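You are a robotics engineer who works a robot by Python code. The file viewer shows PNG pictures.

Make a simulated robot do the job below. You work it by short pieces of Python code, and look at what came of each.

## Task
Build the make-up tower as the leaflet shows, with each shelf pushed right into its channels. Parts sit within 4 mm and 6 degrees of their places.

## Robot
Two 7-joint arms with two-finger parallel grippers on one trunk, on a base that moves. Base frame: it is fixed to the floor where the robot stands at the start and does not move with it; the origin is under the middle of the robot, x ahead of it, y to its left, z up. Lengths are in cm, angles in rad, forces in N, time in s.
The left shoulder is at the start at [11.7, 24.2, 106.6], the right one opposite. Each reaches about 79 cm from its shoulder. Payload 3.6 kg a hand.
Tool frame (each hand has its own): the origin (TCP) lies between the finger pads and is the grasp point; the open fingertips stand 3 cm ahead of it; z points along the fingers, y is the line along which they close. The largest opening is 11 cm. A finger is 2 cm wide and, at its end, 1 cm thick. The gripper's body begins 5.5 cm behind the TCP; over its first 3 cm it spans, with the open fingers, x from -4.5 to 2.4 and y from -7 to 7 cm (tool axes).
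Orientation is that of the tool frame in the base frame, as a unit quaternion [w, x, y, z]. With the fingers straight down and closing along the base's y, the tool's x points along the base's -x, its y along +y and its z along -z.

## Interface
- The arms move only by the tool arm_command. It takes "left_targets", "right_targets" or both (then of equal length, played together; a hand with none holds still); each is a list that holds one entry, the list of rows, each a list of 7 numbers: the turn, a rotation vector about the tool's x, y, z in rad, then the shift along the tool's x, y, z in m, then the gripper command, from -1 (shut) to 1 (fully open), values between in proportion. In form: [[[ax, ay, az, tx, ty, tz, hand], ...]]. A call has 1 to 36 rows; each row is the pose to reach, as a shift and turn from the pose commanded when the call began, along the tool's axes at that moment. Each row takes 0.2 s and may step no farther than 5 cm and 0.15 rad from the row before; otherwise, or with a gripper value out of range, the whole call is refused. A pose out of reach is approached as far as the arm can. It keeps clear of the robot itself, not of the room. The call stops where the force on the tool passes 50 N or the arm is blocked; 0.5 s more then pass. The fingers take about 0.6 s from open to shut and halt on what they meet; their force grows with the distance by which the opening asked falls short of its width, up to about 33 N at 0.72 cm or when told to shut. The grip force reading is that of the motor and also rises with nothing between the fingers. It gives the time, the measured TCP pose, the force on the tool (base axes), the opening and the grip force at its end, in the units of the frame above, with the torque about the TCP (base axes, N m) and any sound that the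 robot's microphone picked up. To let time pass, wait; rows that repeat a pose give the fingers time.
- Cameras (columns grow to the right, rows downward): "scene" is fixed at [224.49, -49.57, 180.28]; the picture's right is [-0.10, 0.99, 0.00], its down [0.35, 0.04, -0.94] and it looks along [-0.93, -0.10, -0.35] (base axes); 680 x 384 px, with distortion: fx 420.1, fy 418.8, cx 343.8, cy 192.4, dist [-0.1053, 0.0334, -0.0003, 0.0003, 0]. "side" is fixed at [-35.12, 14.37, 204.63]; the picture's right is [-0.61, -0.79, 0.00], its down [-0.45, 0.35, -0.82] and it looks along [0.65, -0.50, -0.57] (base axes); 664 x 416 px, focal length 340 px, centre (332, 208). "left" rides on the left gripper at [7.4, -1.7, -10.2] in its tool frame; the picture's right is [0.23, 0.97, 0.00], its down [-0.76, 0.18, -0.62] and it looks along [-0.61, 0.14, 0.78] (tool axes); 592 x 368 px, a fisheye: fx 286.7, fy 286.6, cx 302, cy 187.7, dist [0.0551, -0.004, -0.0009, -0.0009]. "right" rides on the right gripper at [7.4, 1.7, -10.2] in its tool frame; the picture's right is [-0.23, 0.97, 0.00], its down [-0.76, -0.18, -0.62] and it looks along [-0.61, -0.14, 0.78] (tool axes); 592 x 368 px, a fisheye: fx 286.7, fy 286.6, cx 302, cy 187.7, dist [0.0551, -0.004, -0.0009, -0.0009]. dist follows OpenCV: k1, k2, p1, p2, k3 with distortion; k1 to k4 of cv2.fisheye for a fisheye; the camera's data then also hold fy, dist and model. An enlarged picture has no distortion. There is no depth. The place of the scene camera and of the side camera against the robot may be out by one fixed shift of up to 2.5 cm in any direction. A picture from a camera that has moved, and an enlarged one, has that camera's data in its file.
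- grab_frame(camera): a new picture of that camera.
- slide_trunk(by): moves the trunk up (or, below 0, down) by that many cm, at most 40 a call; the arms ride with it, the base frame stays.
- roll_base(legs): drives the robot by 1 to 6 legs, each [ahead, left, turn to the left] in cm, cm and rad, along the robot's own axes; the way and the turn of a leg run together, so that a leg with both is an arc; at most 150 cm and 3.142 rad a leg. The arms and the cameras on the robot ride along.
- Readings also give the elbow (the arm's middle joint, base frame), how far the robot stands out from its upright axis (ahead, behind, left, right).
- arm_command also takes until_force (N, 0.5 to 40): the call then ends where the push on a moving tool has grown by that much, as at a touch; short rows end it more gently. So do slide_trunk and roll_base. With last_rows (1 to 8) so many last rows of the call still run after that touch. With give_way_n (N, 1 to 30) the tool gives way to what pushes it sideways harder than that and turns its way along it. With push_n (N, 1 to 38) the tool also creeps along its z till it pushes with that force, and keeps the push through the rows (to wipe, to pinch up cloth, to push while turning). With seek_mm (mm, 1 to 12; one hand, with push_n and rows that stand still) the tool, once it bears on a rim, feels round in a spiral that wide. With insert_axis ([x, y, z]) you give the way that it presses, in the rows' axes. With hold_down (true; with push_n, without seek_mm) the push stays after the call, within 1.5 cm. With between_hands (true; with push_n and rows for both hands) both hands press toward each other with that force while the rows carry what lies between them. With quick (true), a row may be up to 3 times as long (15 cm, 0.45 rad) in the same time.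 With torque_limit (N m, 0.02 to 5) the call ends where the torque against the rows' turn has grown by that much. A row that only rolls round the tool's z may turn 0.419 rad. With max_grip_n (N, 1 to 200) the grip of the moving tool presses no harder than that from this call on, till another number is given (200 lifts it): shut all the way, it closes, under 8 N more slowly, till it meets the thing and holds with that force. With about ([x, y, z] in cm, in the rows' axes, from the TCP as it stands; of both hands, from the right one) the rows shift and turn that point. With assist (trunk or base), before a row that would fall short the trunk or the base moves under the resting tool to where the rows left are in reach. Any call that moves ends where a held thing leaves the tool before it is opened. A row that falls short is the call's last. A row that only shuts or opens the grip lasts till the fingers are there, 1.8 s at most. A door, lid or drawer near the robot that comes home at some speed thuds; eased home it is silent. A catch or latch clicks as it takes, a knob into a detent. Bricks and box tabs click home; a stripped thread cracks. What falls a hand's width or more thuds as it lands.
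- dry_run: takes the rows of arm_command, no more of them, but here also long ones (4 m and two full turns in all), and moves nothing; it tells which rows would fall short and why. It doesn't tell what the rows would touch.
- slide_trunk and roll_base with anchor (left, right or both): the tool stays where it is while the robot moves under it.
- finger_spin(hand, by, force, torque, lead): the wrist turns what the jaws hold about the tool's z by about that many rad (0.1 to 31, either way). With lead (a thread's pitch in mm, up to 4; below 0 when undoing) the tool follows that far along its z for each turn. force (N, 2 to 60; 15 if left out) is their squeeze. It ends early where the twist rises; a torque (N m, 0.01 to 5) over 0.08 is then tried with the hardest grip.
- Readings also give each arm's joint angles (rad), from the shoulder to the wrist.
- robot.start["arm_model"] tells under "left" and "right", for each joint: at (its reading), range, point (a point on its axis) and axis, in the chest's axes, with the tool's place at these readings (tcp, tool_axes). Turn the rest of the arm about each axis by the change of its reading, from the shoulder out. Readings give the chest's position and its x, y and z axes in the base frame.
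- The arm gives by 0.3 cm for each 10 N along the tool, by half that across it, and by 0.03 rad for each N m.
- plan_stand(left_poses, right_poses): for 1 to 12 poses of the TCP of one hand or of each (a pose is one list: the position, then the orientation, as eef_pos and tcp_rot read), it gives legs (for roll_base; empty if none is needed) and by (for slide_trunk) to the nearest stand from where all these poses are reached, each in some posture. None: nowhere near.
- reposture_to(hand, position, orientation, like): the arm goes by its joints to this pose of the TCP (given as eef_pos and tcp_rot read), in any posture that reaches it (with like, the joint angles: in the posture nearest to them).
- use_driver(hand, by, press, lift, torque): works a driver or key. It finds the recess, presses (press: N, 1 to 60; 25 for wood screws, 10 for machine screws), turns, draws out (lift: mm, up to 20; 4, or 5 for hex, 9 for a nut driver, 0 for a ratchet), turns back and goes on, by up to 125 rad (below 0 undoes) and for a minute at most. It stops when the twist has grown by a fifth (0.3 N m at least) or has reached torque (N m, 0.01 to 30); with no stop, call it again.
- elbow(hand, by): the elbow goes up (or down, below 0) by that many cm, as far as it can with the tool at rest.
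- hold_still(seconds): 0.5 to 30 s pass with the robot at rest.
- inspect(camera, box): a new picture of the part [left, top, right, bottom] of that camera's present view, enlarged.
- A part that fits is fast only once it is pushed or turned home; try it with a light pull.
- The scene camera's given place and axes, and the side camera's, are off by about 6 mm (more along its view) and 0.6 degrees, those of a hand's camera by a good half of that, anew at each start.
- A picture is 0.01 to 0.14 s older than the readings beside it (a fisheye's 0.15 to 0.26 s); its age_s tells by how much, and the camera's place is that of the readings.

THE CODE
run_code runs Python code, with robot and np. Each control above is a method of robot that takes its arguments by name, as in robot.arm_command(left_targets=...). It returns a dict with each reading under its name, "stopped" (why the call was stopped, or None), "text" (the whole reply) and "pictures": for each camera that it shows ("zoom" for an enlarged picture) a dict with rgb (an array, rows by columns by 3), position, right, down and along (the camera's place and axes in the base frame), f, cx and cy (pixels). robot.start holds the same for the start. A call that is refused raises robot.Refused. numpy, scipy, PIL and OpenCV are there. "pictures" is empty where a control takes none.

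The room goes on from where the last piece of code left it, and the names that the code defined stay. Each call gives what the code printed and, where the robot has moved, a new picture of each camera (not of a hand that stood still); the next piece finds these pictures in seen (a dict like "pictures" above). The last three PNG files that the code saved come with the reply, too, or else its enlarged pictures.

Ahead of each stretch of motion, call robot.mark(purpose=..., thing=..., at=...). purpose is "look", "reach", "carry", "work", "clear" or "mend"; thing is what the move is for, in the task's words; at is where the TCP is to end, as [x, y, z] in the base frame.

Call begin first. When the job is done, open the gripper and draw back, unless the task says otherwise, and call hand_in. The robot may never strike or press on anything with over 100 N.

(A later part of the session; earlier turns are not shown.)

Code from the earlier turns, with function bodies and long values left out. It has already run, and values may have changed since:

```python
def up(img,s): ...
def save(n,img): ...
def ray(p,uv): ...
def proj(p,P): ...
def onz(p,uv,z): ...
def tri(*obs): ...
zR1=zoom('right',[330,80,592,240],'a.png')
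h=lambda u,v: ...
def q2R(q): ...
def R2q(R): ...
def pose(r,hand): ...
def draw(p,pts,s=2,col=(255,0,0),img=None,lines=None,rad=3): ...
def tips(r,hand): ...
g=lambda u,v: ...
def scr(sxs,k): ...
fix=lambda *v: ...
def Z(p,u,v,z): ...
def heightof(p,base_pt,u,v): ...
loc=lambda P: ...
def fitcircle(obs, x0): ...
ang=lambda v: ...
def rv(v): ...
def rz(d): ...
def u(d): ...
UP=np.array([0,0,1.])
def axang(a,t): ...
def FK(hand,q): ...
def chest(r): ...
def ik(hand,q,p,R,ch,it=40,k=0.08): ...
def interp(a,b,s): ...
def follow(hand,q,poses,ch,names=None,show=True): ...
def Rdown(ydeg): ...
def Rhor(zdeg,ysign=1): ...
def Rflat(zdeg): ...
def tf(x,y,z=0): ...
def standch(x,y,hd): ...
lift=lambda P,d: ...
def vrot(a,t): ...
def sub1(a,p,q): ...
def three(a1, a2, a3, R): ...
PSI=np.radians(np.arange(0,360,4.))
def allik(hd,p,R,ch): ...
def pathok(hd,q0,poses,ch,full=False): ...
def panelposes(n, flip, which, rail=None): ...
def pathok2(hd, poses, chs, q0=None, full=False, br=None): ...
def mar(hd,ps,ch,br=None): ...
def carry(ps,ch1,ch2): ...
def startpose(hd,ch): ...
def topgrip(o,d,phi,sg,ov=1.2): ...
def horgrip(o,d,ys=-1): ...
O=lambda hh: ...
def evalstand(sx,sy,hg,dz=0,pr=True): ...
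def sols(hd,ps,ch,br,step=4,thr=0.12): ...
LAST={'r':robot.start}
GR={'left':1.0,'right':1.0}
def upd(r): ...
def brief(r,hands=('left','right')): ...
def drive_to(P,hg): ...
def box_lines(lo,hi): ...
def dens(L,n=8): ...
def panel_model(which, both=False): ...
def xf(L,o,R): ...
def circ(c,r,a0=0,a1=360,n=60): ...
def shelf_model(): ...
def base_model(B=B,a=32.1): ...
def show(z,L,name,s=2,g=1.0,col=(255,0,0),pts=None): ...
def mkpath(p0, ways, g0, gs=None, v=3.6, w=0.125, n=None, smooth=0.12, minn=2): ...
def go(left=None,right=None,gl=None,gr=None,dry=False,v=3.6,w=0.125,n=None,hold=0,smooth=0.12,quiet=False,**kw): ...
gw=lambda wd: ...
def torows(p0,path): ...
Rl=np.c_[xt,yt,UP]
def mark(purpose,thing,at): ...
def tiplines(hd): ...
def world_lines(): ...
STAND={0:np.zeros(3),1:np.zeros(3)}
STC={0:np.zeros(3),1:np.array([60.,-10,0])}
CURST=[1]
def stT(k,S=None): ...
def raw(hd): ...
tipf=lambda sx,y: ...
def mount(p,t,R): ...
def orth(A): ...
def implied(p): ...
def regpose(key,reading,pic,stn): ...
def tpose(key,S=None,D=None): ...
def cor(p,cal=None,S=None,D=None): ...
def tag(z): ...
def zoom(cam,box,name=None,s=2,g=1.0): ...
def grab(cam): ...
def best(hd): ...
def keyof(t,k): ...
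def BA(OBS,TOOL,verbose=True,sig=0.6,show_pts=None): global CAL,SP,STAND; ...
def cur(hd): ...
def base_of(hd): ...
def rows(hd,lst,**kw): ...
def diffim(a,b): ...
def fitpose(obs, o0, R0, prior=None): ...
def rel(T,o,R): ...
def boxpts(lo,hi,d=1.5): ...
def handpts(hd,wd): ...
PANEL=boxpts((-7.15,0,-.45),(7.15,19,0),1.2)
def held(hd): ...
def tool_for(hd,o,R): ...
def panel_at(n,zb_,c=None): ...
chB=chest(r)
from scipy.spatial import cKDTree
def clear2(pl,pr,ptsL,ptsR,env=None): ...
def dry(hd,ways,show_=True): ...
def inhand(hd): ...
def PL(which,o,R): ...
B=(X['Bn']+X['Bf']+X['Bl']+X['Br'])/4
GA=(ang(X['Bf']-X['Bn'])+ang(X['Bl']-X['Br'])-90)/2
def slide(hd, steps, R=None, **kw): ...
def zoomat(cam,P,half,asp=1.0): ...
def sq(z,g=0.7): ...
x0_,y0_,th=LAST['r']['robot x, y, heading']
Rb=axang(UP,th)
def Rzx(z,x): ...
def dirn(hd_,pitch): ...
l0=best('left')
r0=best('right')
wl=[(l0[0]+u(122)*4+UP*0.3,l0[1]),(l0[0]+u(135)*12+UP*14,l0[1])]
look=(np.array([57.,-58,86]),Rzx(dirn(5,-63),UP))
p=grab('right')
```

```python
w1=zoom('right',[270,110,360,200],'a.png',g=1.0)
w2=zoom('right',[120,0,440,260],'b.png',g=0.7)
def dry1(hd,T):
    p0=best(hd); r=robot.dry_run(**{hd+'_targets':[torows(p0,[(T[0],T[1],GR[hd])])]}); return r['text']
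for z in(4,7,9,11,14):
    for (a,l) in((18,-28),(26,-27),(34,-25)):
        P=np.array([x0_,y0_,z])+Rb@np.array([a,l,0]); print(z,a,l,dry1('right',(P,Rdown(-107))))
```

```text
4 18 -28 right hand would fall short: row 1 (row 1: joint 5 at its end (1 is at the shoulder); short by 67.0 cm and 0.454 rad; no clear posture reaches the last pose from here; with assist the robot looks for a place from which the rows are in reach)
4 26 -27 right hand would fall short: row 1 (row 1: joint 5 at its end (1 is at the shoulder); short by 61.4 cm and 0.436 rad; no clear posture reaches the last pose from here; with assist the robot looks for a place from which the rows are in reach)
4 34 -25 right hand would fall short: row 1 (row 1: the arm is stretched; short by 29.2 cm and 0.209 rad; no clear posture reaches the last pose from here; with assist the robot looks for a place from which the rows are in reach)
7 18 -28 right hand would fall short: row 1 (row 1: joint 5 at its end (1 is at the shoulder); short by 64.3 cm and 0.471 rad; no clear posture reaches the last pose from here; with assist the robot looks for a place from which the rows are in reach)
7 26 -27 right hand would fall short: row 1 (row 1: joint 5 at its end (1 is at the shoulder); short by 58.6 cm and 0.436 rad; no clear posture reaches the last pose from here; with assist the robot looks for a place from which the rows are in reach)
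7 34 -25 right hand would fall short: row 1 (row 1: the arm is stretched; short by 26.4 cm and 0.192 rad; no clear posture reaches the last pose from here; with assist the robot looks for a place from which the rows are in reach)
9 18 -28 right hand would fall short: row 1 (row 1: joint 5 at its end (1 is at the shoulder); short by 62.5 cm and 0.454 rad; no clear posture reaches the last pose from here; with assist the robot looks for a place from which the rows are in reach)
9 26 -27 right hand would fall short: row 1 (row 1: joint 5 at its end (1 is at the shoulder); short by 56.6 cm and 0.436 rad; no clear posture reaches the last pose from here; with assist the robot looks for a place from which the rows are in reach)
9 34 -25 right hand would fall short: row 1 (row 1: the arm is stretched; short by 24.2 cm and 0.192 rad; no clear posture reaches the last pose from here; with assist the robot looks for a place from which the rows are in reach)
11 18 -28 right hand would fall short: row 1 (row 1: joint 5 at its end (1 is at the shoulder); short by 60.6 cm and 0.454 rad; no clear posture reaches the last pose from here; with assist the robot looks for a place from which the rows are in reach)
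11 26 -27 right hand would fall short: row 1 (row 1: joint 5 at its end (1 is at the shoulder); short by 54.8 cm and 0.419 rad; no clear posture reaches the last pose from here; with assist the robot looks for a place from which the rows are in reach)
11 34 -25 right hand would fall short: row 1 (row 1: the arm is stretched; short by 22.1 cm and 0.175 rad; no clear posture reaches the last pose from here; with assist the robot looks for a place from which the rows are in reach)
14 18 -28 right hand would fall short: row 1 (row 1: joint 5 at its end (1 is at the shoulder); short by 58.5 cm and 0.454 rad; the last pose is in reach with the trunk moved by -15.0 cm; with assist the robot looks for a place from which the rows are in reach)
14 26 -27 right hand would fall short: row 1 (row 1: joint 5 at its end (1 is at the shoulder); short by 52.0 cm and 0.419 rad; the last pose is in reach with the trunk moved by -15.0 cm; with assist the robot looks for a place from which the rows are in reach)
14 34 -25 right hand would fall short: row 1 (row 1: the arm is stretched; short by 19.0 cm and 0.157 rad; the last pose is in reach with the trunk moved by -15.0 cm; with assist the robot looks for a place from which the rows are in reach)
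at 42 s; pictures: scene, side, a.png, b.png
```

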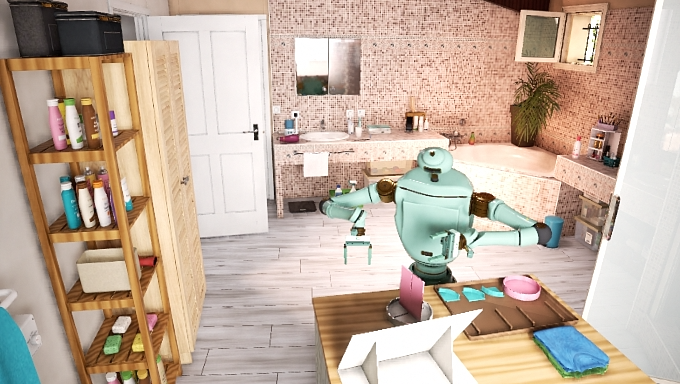

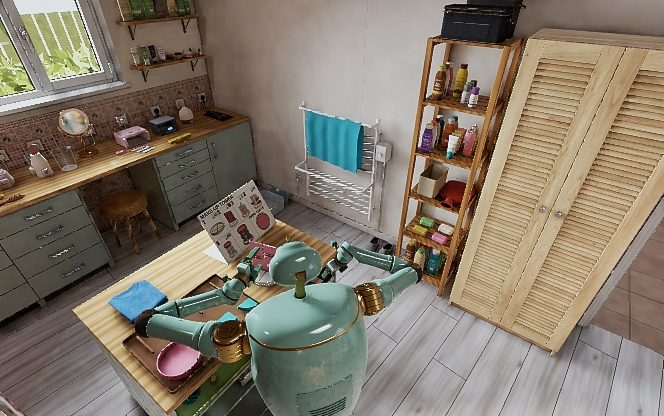

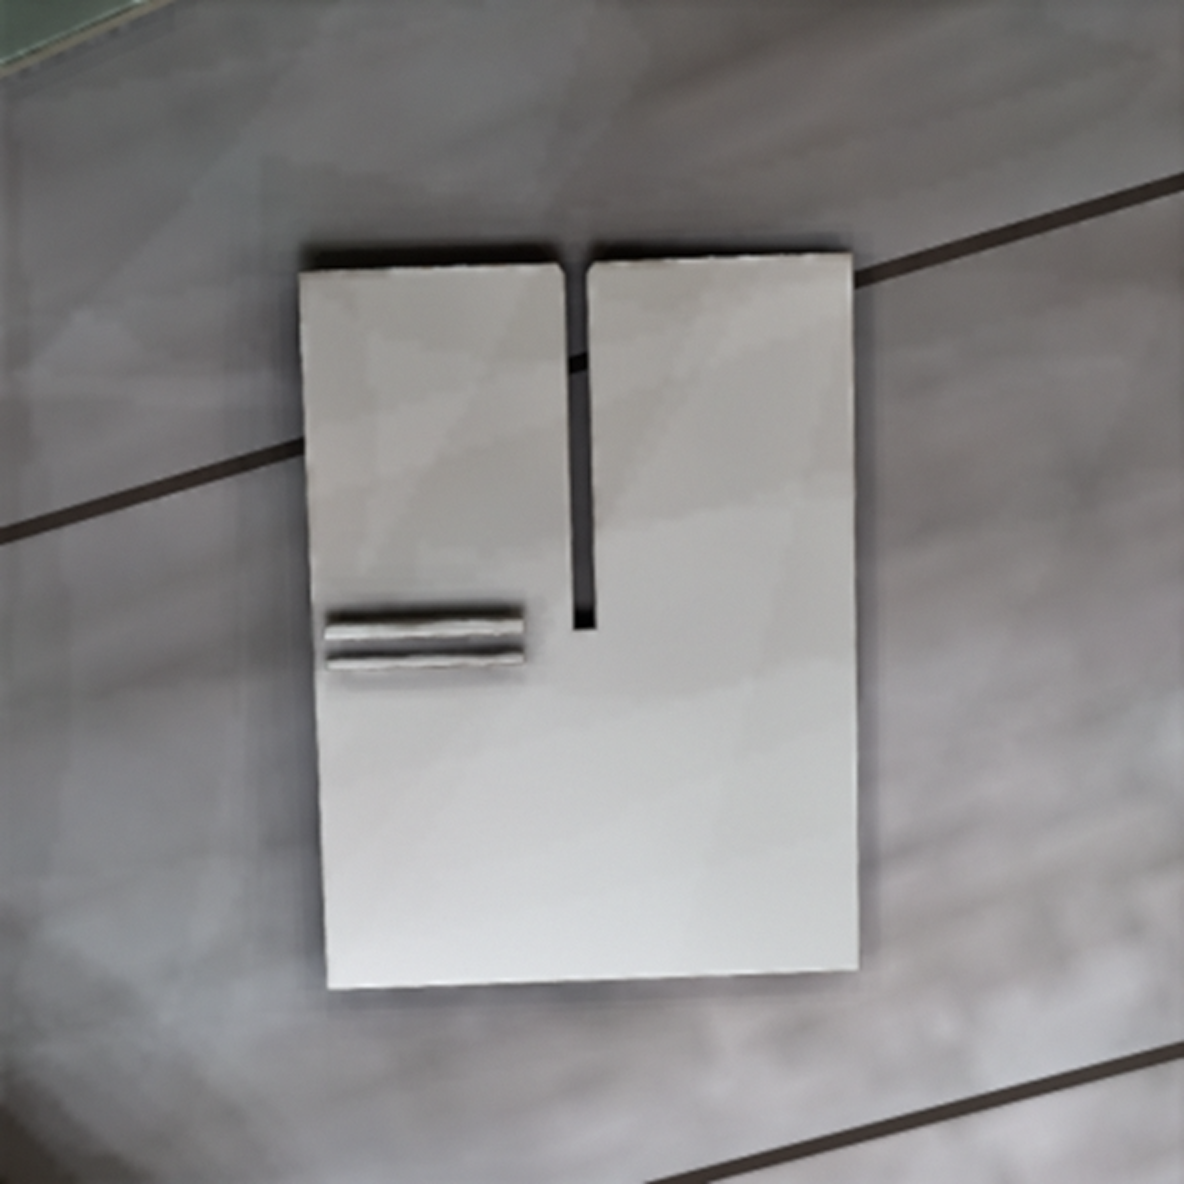

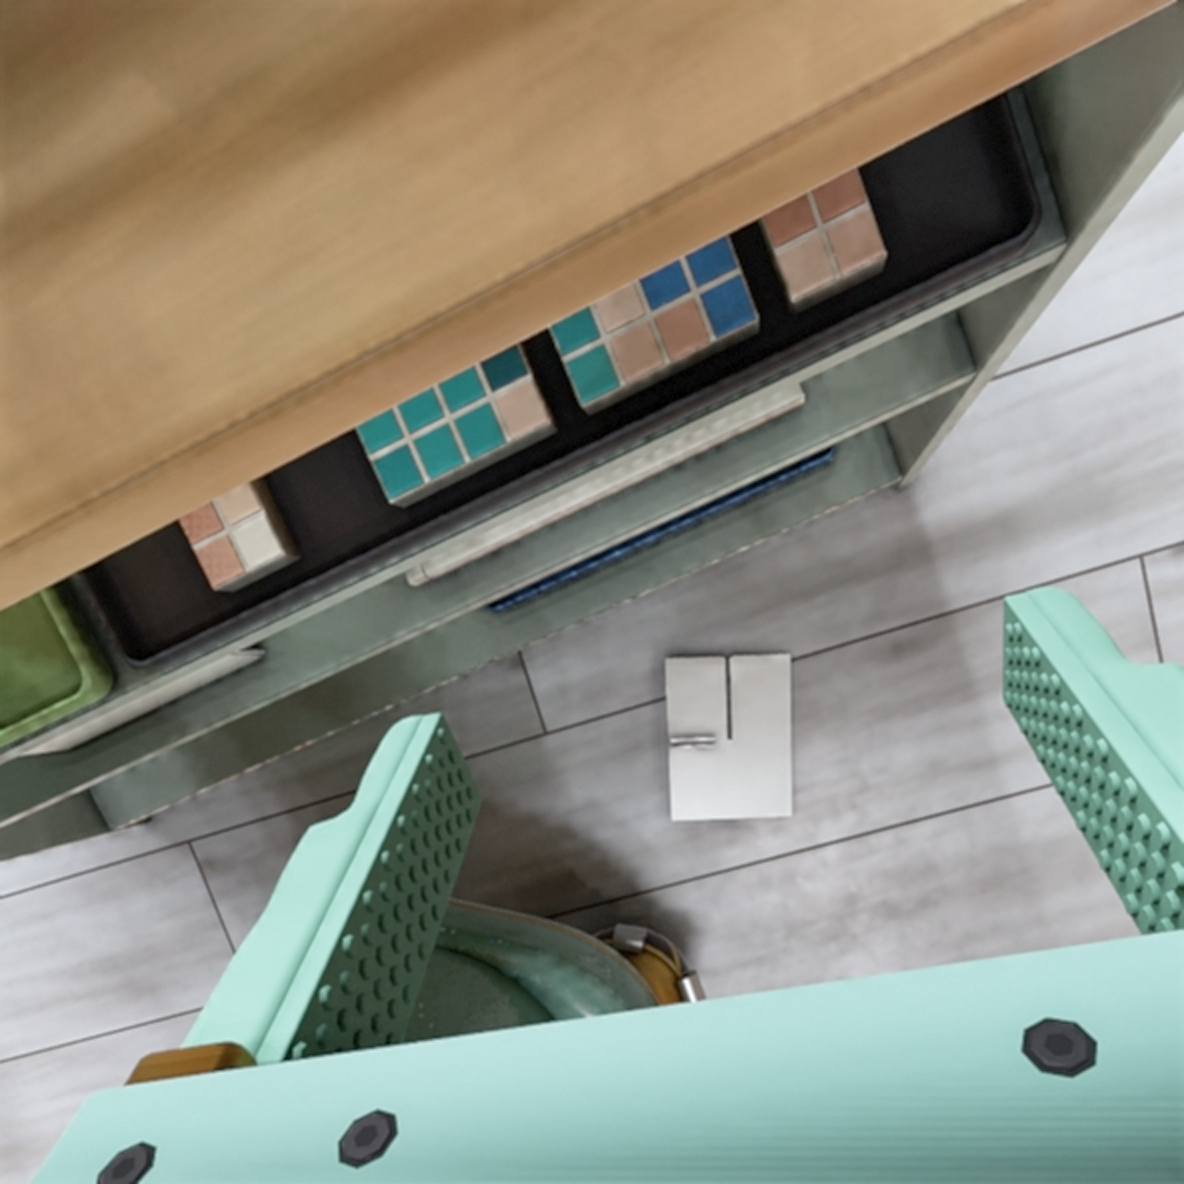

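```python
# white panel: one-channel face (local z=-0.4) is up
def onfloor_fit(p,uvs):
    R0=np.c_[u(-98)*1,u(172),-UP]; R0[:,0]=np.cross(R0[:,1],R0[:,2])
    return R0
c=[Z(w1,*uv,z) for uv,z in(((299,272),2.0),((853,254),.4),((858,968),.4),((328,988),2.0))]
print(c,[np.linalg.norm(c[i]-c[(i+1)%4]) for i in range(4)],ang(c[0]-c[3]),ang(c[1]-c[2]))
def T_(P): return ((np.array(P)-B)@Rl)[:2]
print('table frame',[T_(p) for p in c])
w3=zoom('right',[350,50,400,100],'a.png',g=0.7)
w4=zoom('right',[230,80,330,140],'b.png',g=0.7)
save('c.png',up((255*(zR1['rgb'][20:200,100:400]/255.)**0.7).astype(np.uint8),5))
```

```text
[array([ 60.04, -45.97,   2.  ]), array([ 58.95, -60.23,   0.4 ]), array([ 40.13, -58.78,   0.4 ]), array([ 41.15, -44.58,   2.  ])] [np.float64(14.388164133350314), np.float64(18.872596929216872), np.float64(14.318912398663775), np.float64(18.940662357137107)] -4.20691948068726 -4.418358495755283
table frame [array([-25.56,  -3.67]), array([-30.66, -17.03]), array([-48.29, -10.29]), array([-43.28,   3.03])]
at 42 s; pictures: a.png, b.png, c.png
```

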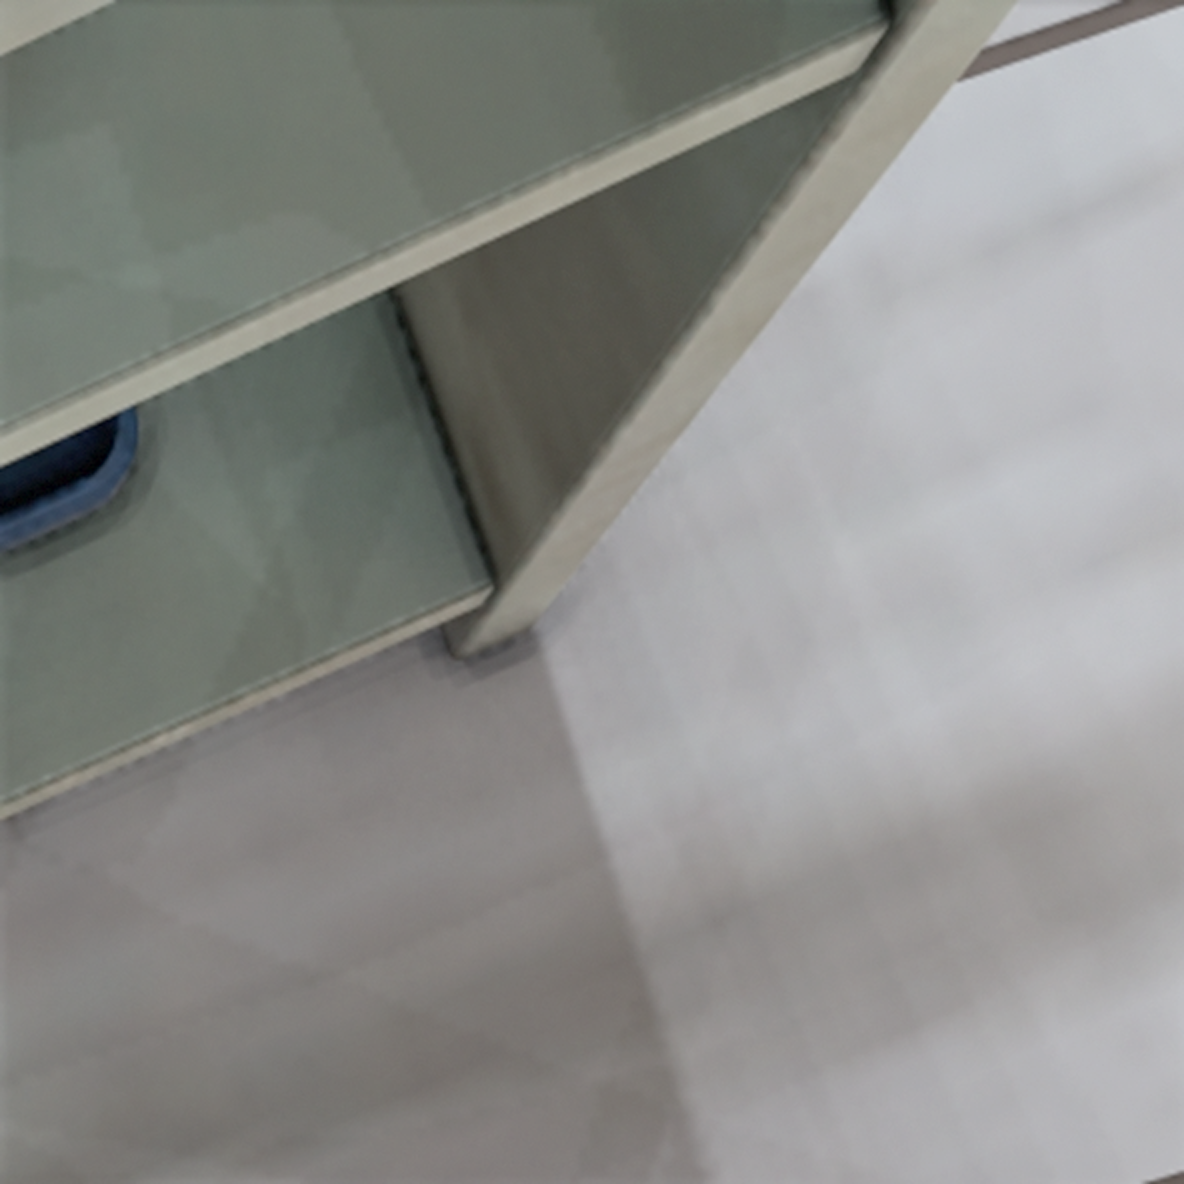

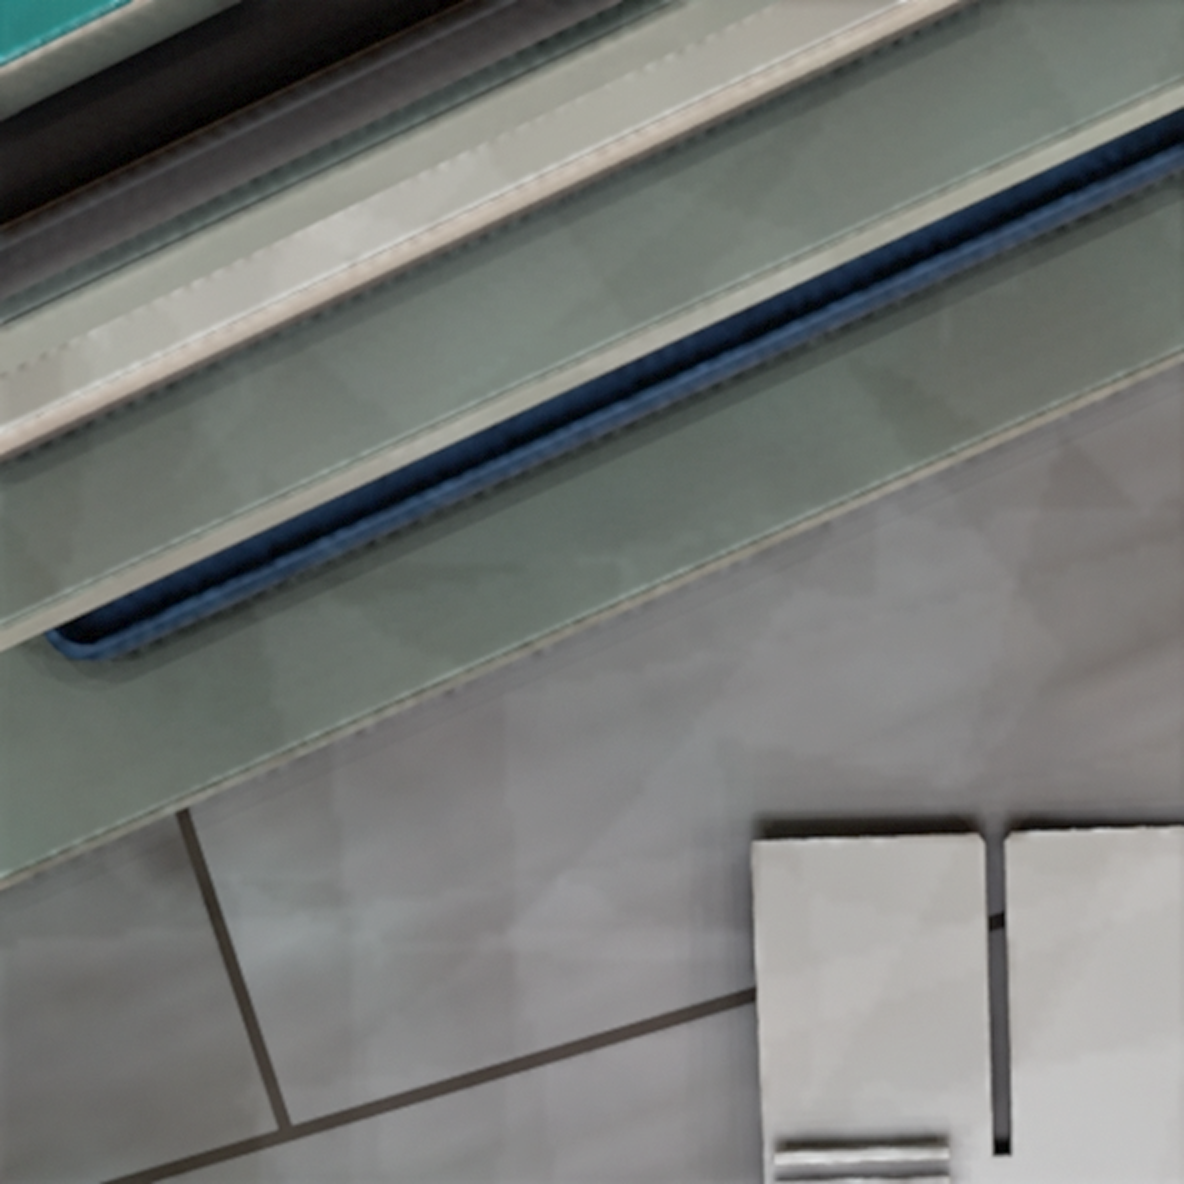

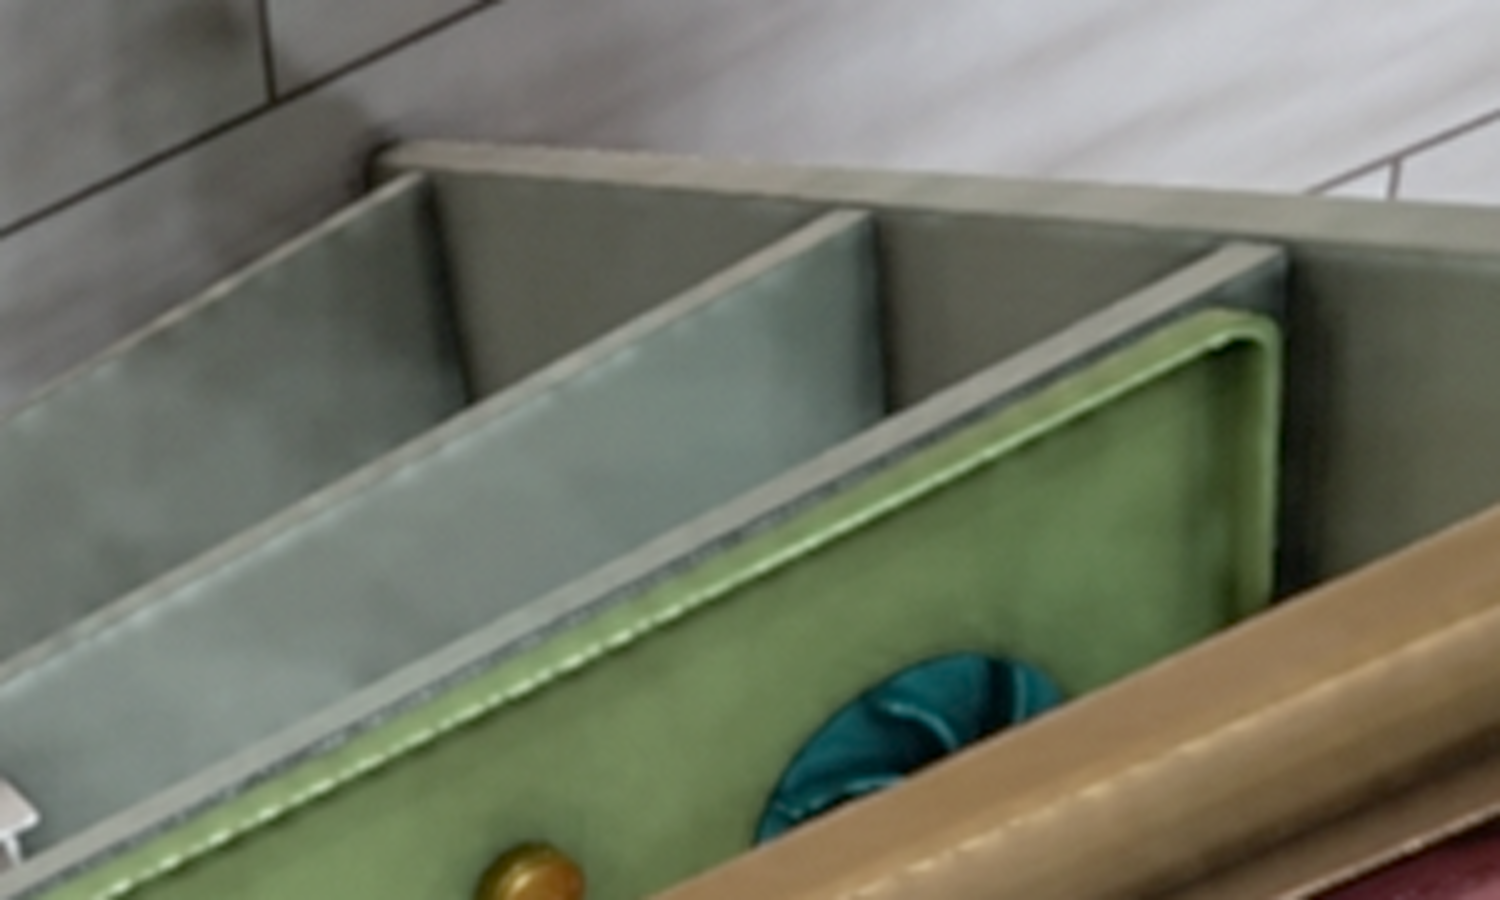

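```python
import re
def minz(a,l,lo=9,hi=24):
    def ok(z):
        P=np.array([x0_,y0_,z])+Rb@np.array([a,l,0]); t=dry1('right',(P,Rdown(-107))); m=re.search(r'trunk moved by (-?[\d.]+)',t); return float(m.group(1)) if m else None
    if ok(hi) is None: return None
    for i in range(5):
        m=(lo+hi)/2
        if ok(m) is None: lo=m
        else: hi=m
    return round(hi,1),ok(hi)
for a,l in[(5,-34),(12,-30),(20,-26),(28,-24),(36,-24),(44,-24),(52,-24),(36,-8),(30,-40)]: print(a,l,minz(a,l))
print('board',[heightof(w3,Z(w3,465,657,0),*uv) for uv in((485,605),(495,585),(888,25))], T_(Z(w3,465,657,0)),T_(Z(w3,532,622,0)))
print('wheel',T_(Z(w2,660,930,5)),np.linalg.norm(Z(w2,660,930,5)[:2]-[x0_,y0_]),ang(Z(w2,660,930,5)-[x0_,y0_,0])-np.degrees(th),[ (np.linalg.norm(Z(w2,*uv,12)[:2]-[x0_,y0_]).round(1),round(ang(Z(w2,*uv,12)-[x0_,y0_,0])-np.degrees(th))) for uv in((455,900),(540,915),(620,955))])
```

```text
5 -34 (14.2, -15.0)
12 -30 (12.3, -15.0)
20 -26 (11.8, -15.0)
28 -24 (12.8, -15.0)
36 -24 (14.6, -15.0)
44 -24 (17.4, -15.0)
52 -24 (16.5, -15.0)
36 -8 (16.5, -15.0)
30 -40 (15.1, -15.0)
board [(np.float64(4.396876780607267), np.float64(0.2701901379656984)), (np.float64(6.083747826346911), np.float64(0.3309357314033441)), (np.float64(38.29657604867598), np.float64(0.25790752954040974))] [-18.66 -34.18] [-18.56 -35.64]
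wheel [-54.65   8.96] 24.919373085892854 -47.37674483952359 [(np.float64(18.2), 14), (np.float64(18.9), -16), (np.float64(21.6), -44)]
at 42 s; pictures: scene, side
```

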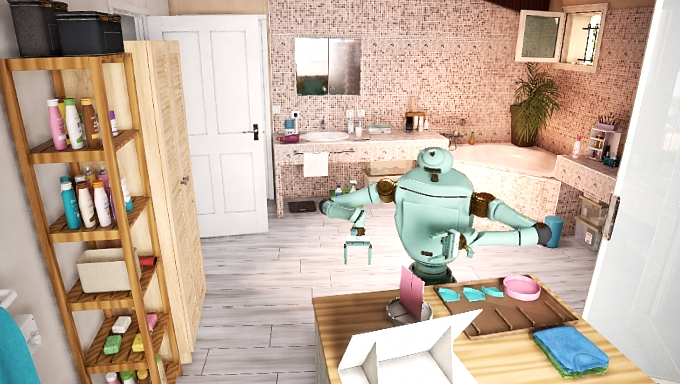

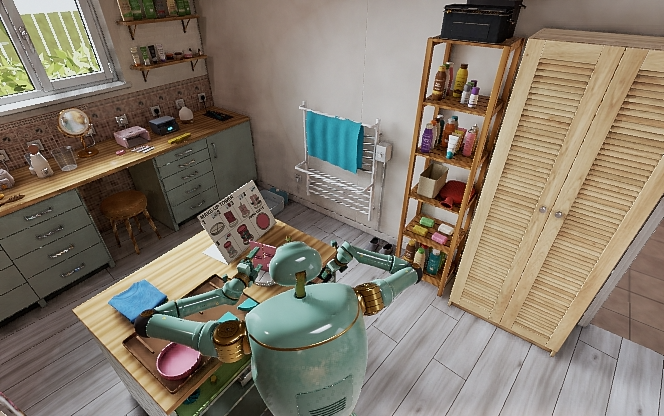

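```python
for a,l,z in[(52,-24,17),(52,-24,15),(60,-24,20),(44,-24,16),(44,-24,18),(36,-24,13),(20,-26,10),(30,-26,10),(45,-26,10),(45,-26,5)]:
    P=np.array([x0_,y0_,z])+Rb@np.array([a,l,0]); print(a,l,z,dry1('right',(P,Rdown(-107))).split('rad;')[1])
```

```text
52 -24 17  no clear posture reaches the last pose from here; it does with the base 30.0 cm ahead and 0.0 to the left and the trunk moved by -15.0; with assist the robot looks for a place from which the rows are in reach)
52 -24 15  no clear posture reaches the last pose from here; with assist the robot looks for a place from which the rows are in reach)
60 -24 20  no clear posture reaches the last pose from here; it does with the base 30.0 cm ahead and 0.0 to the left and the trunk moved by -15.0; with assist the robot looks for a place from which the rows are in reach)
44 -24 16  no clear posture reaches the last pose from here; with assist the robot looks for a place from which the rows are in reach)
44 -24 18  the last pose is in reach with the trunk moved by -15.0 cm; with assist the robot looks for a place from which the rows are in reach)
36 -24 13  no clear posture reaches the last pose from here; with assist the robot looks for a place from which the rows are in reach)
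20 -26 10  no clear posture reaches the last pose from here; with assist the robot looks for a place from which the rows are in reach)
30 -26 10  no clear posture reaches the last pose from here; with assist the robot looks for a place from which the rows are in reach)
45 -26 10  no clear posture reaches the last pose from here; with assist the robot looks for a place from which the rows are in reach)
45 -26 5  no clear posture reaches the last pose from here; with assist the robot looks for a place from which the rows are in reach)
at 42 s; pictures: scene, side
```

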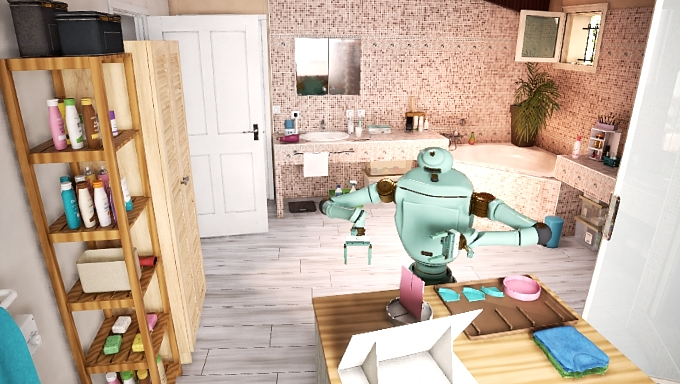

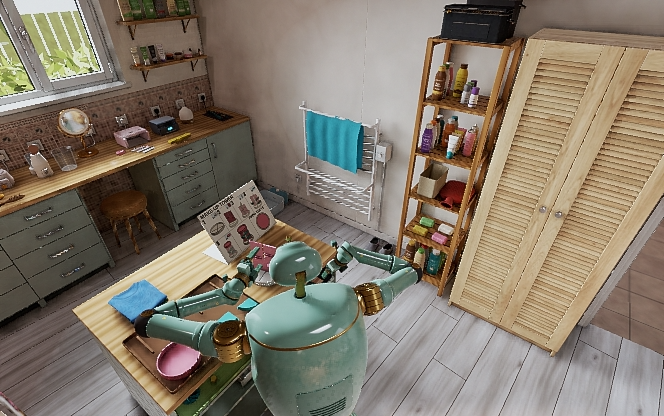

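```python
qL=np.array(LAST['r']['left_joint angles']); qR=np.array(LAST['r']['right_joint angles']); chB=chest(LAST['r'])
oP,RP=panel_at(GA+90,76.6); PT=0.4
cornerP=np.r_[(B-7.14*u(GA))[:2],76.6+18.95]; dg=(14.28*u(GA)-18.95*UP); DL=np.linalg.norm(dg); dg/=DL
def lowchest(x,y,hg):
    Rb=rz(hg); return np.array([x,y,0])+Rb@np.array([17.8,0,88.6]), Rb@rv([0,np.radians(28),0])
WA=-4.3; edge=np.array([50.6,-45.3,1.55]); ex=u(WA); ey=u(WA+90)
CC=edge*[1,1,0]-39*ex+6*ey; chC=lowchest(*CC[:2],WA); print(CC,T_(CC))
def spat(tip,al,gam,sx):
    up_=ey*np.cos(np.radians(al))+UP*np.sin(np.radians(al)); z=-(up_*np.cos(np.radians(gam))-ex*np.sin(np.radians(gam)))
    R=Rzx(z,sx*ex); return tip-z*DL,R
for sx_pick in(1,-1):
    pk=(cornerP,Rzx(dg,sx_pick*u(GA)))
    print('pick, camera',sx_pick,pathok2('left',[best('left'),(pk[0]-dg*6,pk[1]),pk,lift(pk,8)],chB,q0=qL,full=True))
for sx in(1,-1):
    print('spatula camera fwd',sx); sols('left',spat(edge*[1,1,0]+UP*.3,45,18,sx),chC,-1,step=3,thr=-3.0) if False else None
def allik2(hd,p,R,ch):
    global allik
    s=allik(hd,p,R,(ch[0],ch[1]))
    return s
import inspect as _i
def sols_low(hd,ps,ch,step=5):
    s=allik(hd,ps[0]+UP*100,ps[1],(ch[0]+UP*100,ch[1]))
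    if s is None: print('   out of reach'); return
    Q,mg,el=s
    for b in range(4):
        idx=[i for i in range(len(PSI)) if mg[b,i]>0.1]
        for i in idx[::step]: print('   ',Q[b,i],(el[i]-UP*100).round(0),round(mg[b,i],2))
for sx in(1,-1):
    print('spatula camera fwd',sx); sols_low('left',spat(edge*[1,1,0]+UP*.3,45,18,sx),chC,step=9)
```

```text
[ 12.16 -36.39   0.  ] [-68.75  19.12]
   0 [ 1.46  1.03 -1.41  2.42 -0.03 -0.77  0.15] [ 60.  19. 100.]
   1 [ 2.26 -0.3  -1.92  0.94  2.32 -2.13 -0.43] [ 58. -19. 117.]
   2 [ 2.18 -0.24 -2.    0.98  2.19 -1.98 -0.49] [ 60. -17. 115.]
   3 [ 2.29 -0.25 -1.92  0.88  2.32 -2.14 -0.54] [ 59. -18. 118.]
pick, camera 1 0.1
   0 [ 2.04  0.98 -2.06  2.42 -0.25 -0.91  0.67] [ 62.  18. 109.]
   1 [ 2.26 -0.3  -1.92  0.94  2.32 -2.13  2.71] [ 58. -19. 117.]
   2 [ 2.18 -0.24 -2.    0.98  2.19 -1.98  2.65] [ 60. -17. 115.]
   3 [ 2.29 -0.25 -1.92  0.87  2.32 -2.14  2.6 ] [ 59. -18. 118.]
pick, camera -1 0.08
spatula camera fwd 1
spatula camera fwd -1
spatula camera fwd 1
    [ 0.31  0.04 -0.22  0.61 -1.54  0.75 -1.49] [ 31. -13.  56.] 0.44
    [ 0.4   0.19 -0.84  0.61 -0.72  0.57 -1.65] [ 33. -10.  57.] 0.57
    [ 0.57  0.26 -1.48  0.61  0.26  0.55 -2.06] [37. -9. 57.] 0.57
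    [ 0.75  0.22 -2.12  0.61  1.03  0.71 -2.36] [ 40. -10.  57.] 0.44
    [ 0.76 -0.27  2.17  0.61  2.6   1.27 -2.18] [ 40. -20.  58.] 0.14
    [ 0.34 -0.17  0.52  0.61 -2.32  1.02 -1.61] [ 31. -18.  57.] 0.23
    [ 0.31  0.   -0.09  0.61 -1.7   0.8  -1.5 ] [ 31. -14.  56.] 0.4
    [ 0.31  0.04 -0.22  0.61  1.99 -0.75  2.04] [ 31. -13.  56.] 0.44
    [ 0.4   0.19 -0.84  0.61  2.71 -0.57  1.78] [ 33. -10.  57.] 0.15
    [ 0.71  0.24 -1.98  0.61 -1.91 -0.66  1.17] [39. -9. 57.] 0.57
    [ 0.79 -0.24  2.32  0.61  0.05 -1.26  1.61] [ 40. -20.  58.] 0.16
    [ 0.46 -0.28  1.08  0.61  0.97 -1.18  1.99] [ 33. -20.  57.] 0.12
    [ 0.33 -0.15  0.45  0.61  1.42 -1.    2.08] [ 31. -17.  57.] 0.25
    [ 0.31  0.02 -0.15  0.61  1.93 -0.78  2.05] [ 31. -13.  56.] 0.42
spatula camera fwd -1
    [ 0.31  0.04 -0.22  0.61 -1.54  0.75  1.65] [ 31. -13.  56.] 0.44
    [ 0.4   0.19 -0.84  0.61 -0.72  0.57  1.49] [ 33. -10.  57.] 0.57
    [ 0.57  0.27 -1.48  0.61  0.26  0.55  1.08] [37. -9. 57.] 0.57
    [ 0.75  0.22 -2.12  0.61  1.04  0.71  0.78] [ 40. -10.  57.] 0.44
    [ 0.76 -0.27  2.17  0.61  2.6   1.27  0.96] [ 40. -20.  58.] 0.14
    [ 0.34 -0.17  0.52  0.61 -2.32  1.02  1.53] [ 31. -18.  57.] 0.23
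    [ 0.31  0.   -0.09  0.61 -1.69  0.8   1.65] [ 31. -14.  56.] 0.4
    [ 0.31  0.04 -0.22  0.61  1.99 -0.75 -1.1 ] [ 31. -13.  56.] 0.44
    [ 0.4   0.19 -0.84  0.61  2.71 -0.57 -1.36] [ 33. -10.  57.] 0.15
    [ 0.71  0.24 -1.98  0.61 -1.91 -0.66 -1.97] [39. -9. 57.] 0.57
    [ 0.79 -0.24  2.31  0.61  0.06 -1.26 -1.53] [ 40. -20.  58.] 0.16
    [ 0.44 -0.27  1.01  0.61  1.02 -1.17 -1.14] [ 33. -20.  57.] 0.13
    [ 0.33 -0.14  0.38  0.61  1.47 -0.98 -1.06] [ 31. -17.  57.] 0.27
at 42 s; pictures: none, as the robot has not moved
```

```python
chCh=(np.r_[(CC+9.85*ex)[:2],107.0],rz(WA)@rv([0,np.radians(15.7),0]))
l0=carry(best('left'),chB,chCh); print(l0[0],carry(best('right'),chB,chCh)[0])
for sx_pick in(1,-1):
    pk=(cornerP,Rzx(dg,sx_pick*u(GA)))
    print('pick, camera',sx_pick,pathok2('left',[l0,(pk[0]-dg*6,pk[1]),pk,lift(pk,8)],chCh,q0=qL,full=True))
legs=drive_to(CC,WA); print(legs)
# wheel outline seen from the right camera, in the robot's frame
for uv in((595,932),(630,925),(680,950),(700,995)):
    print([( (Z(w2,*uv,z)-[x0_,y0_,0])@Rb).round(1) for z in(3,8)])
```

```text
[ 64.87 -30.82 100.28] [ 59.1  -65.42  86.04]
   0 [ 1.46  1.03 -1.41  2.42 -0.03 -0.77  0.15] [ 45.  11. 100.]
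   1 [ 2.35 -0.1  -2.    1.23  2.16 -1.83 -0.7 ] [ 53. -21. 120.]
   2 [ 2.26 -0.08 -2.08  1.19  2.05 -1.7  -0.77] [ 54. -20. 118.]
   3 [ 2.37 -0.09 -2.01  1.1   2.19 -1.83 -0.85] [ 53. -21. 121.]
pick, camera 1 0.11
   0 [ 2.04  0.98 -2.06  2.42 -0.25 -0.91  0.67] [ 47.  10. 109.]
   1 [ 2.31 -0.09 -1.94  1.23  2.14 -1.89  2.47] [ 53. -21. 119.]
   2 [ 2.22 -0.07 -2.02  1.19  2.01 -1.75  2.39] [ 54. -20. 117.]
   3 [ 2.33 -0.07 -1.95  1.1   2.15 -1.88  2.32] [ 53. -20. 120.]
pick, camera -1 0.09
[[-2.5067179193807365, -17.610624011716375, 0.22695084216424383]]
[array([ 14.1, -10.4,   3. ]), array([ 16. , -11.2,   8. ])]
[array([ 15.9, -14.5,   3. ]), array([ 17.8, -15. ,   8. ])]
[array([ 14.2, -21.1,   3. ]), array([ 16.1, -21.3,   8. ])]
[array([  9. , -24.6,   3. ]), array([ 11.2, -24.6,   8. ])]
at 42 s; pictures: none, as the robot has not moved
```

```python
mark('mend','white panel',l0[0])
r=upd(robot.roll_base(legs=legs)); CURST[0]=3; STAND[3]=STAND[2].copy(); STC[3]=np.array([70.,-30,0]); brief(r); print(r['robot x, y, heading'],r['stands out'])
k1=zoomat('scene',B+UP*13,12,1.75); show(k1,PL('pink',*panel_at(GA+90,76.6)),'a.png',g=0.8)
w5=zoomat('right',np.array([50.,-52.4,1]),16); show(w5,[dens(c+c[:1])],'b.png')
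```

```text
t 43.5 stopped: None
left [64.56, -30.19, 100.33] F [0.6, 0.4, -0.2] T [-0.02, 0.01, 0.0] w 9.32 g 0.1 q [1.747, 1.038, -1.733, 2.423, -0.162, -0.82, 0.412] el [45.3, 11.5, 104.46]
right [59.08, -65.02, 86.12] F [0.0, -0.6, 0.0] T [0.01, 0.01, 0.03] w 9.29 g 0.0 q [1.098, 1.138, -0.857, 2.306, -2.566, 1.67, 0.143] el [32.35, -89.36, 97.69]
[12.18, -36.25, -0.071] [54.9, 29.2, 56.0, 58.9]
at 44 s; pictures: scene, right, left, side, a.png, b.png
```

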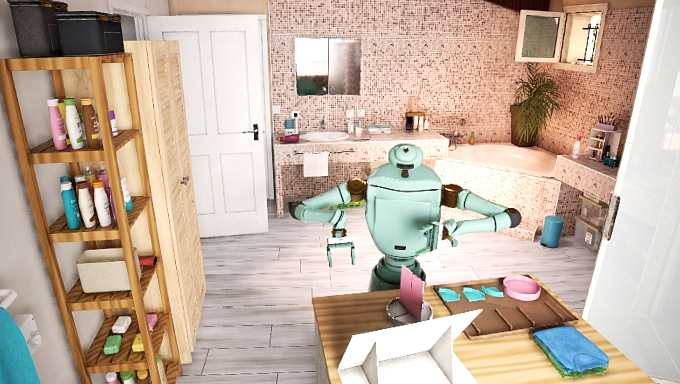

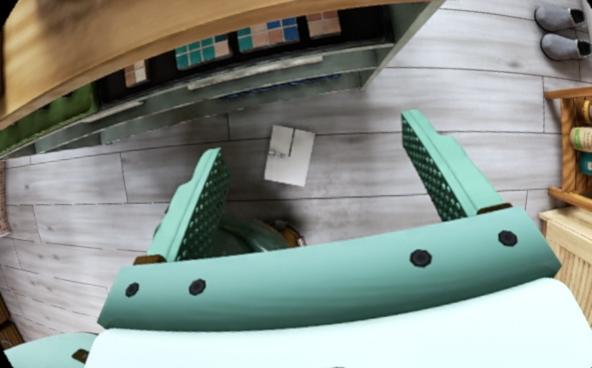

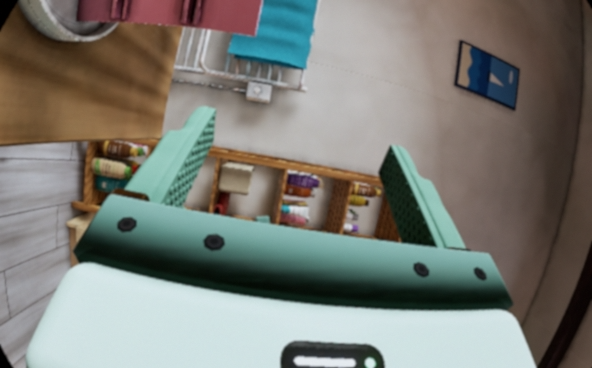

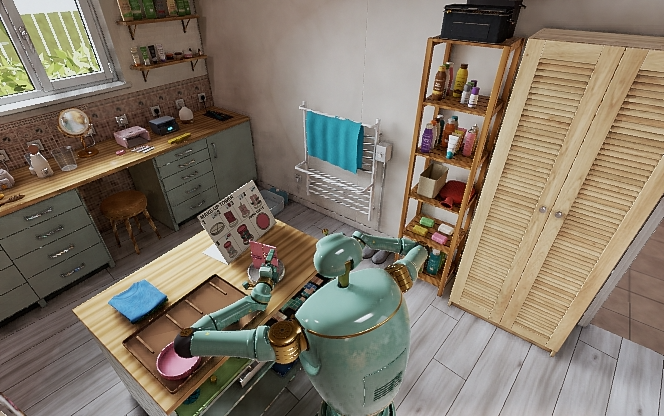

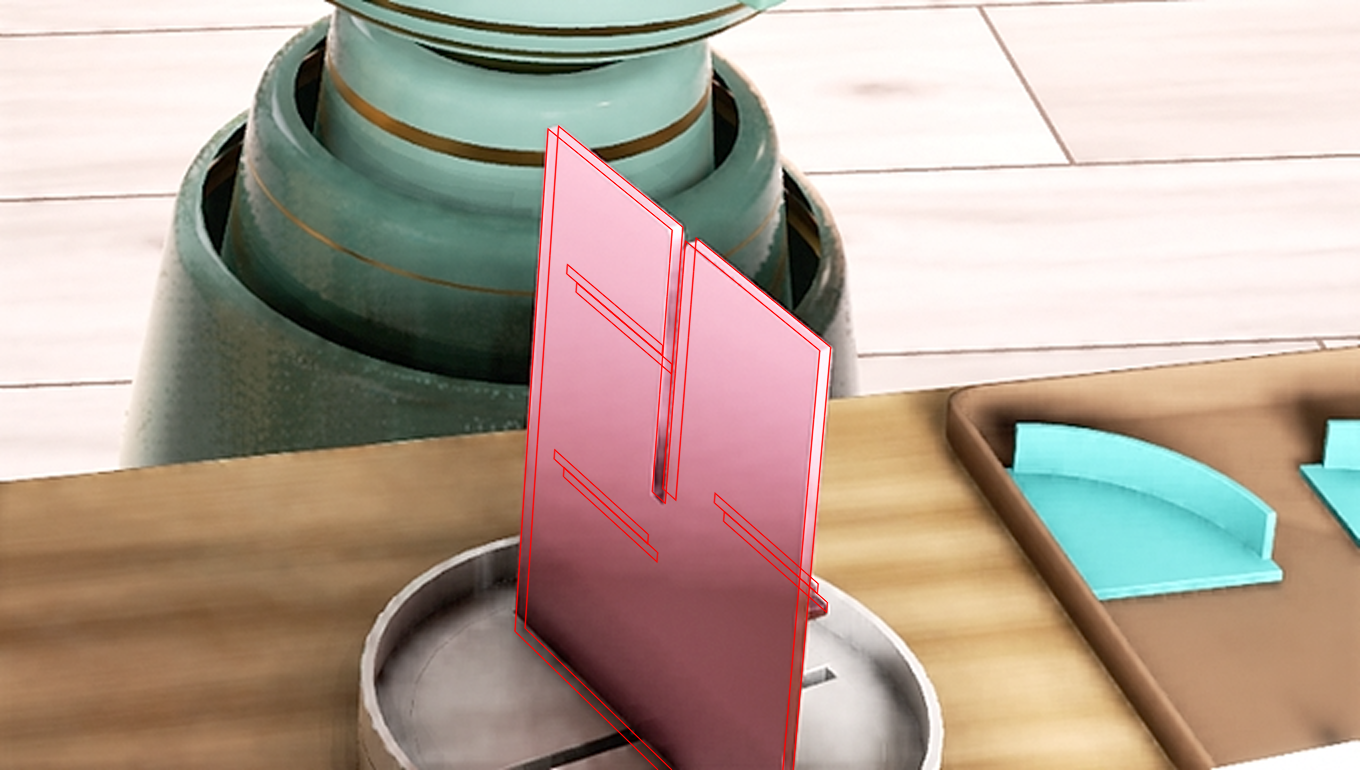

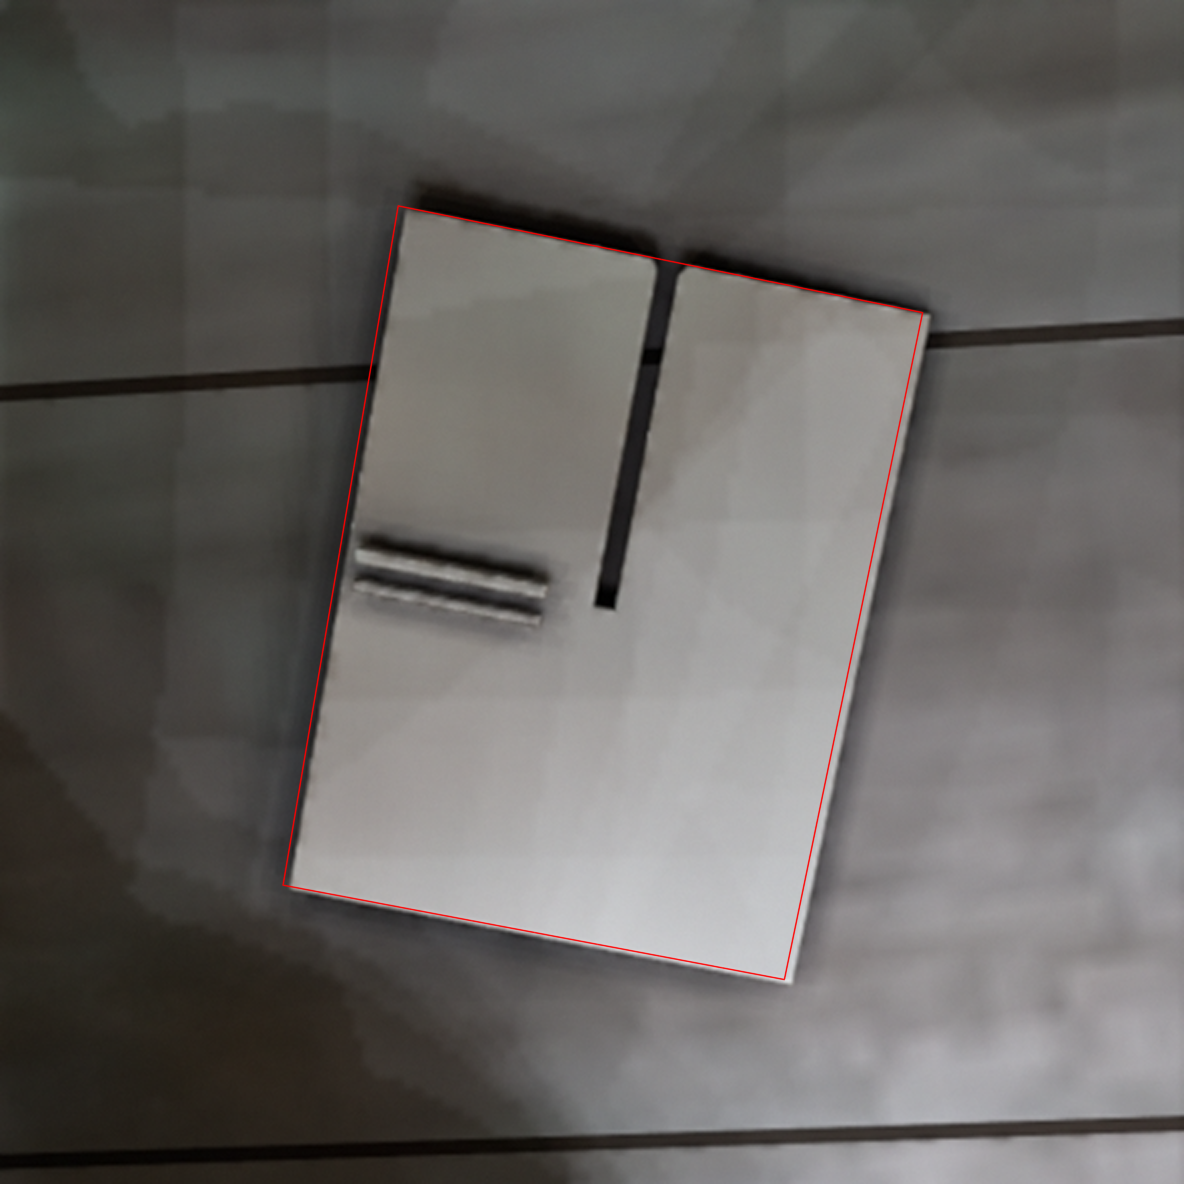

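```python
chCh=chest(LAST['r'])
pk=(cornerP-dg*0.0,Rzx(dg,u(GA))); pre=(pk[0]-dg*5,pk[1])
envP=cKDTree(oP+PANEL@RP.T)
l0=best('left'); wl=[(pk[0]-dg*8+UP*2,interp(l0,pk,0.9)[1]),pre]
pl=mkpath(l0,wl,GR['left'],[gw(4),gw(2.6)])
hp=handpts('left',9)
print([round(envP.query(p+hp@R.T)[0].min(),1) for p,R,_ in pl])
dry('left',wl+[pk,lift(pk,8)])
```

```text
[np.float64(12.1), np.float64(11.7), np.float64(11.1), np.float64(10.5), np.float64(9.9), np.float64(9.3), np.float64(8.8), np.float64(8.3), np.float64(7.9), np.float64(7.5), np.float64(7.2), np.float64(7.1), np.float64(6.8), np.float64(5.8), np.float64(4.9), np.float64(4.7)]
3 4 5 6 left every row is in reach
at 44 s; pictures: scene, side
```

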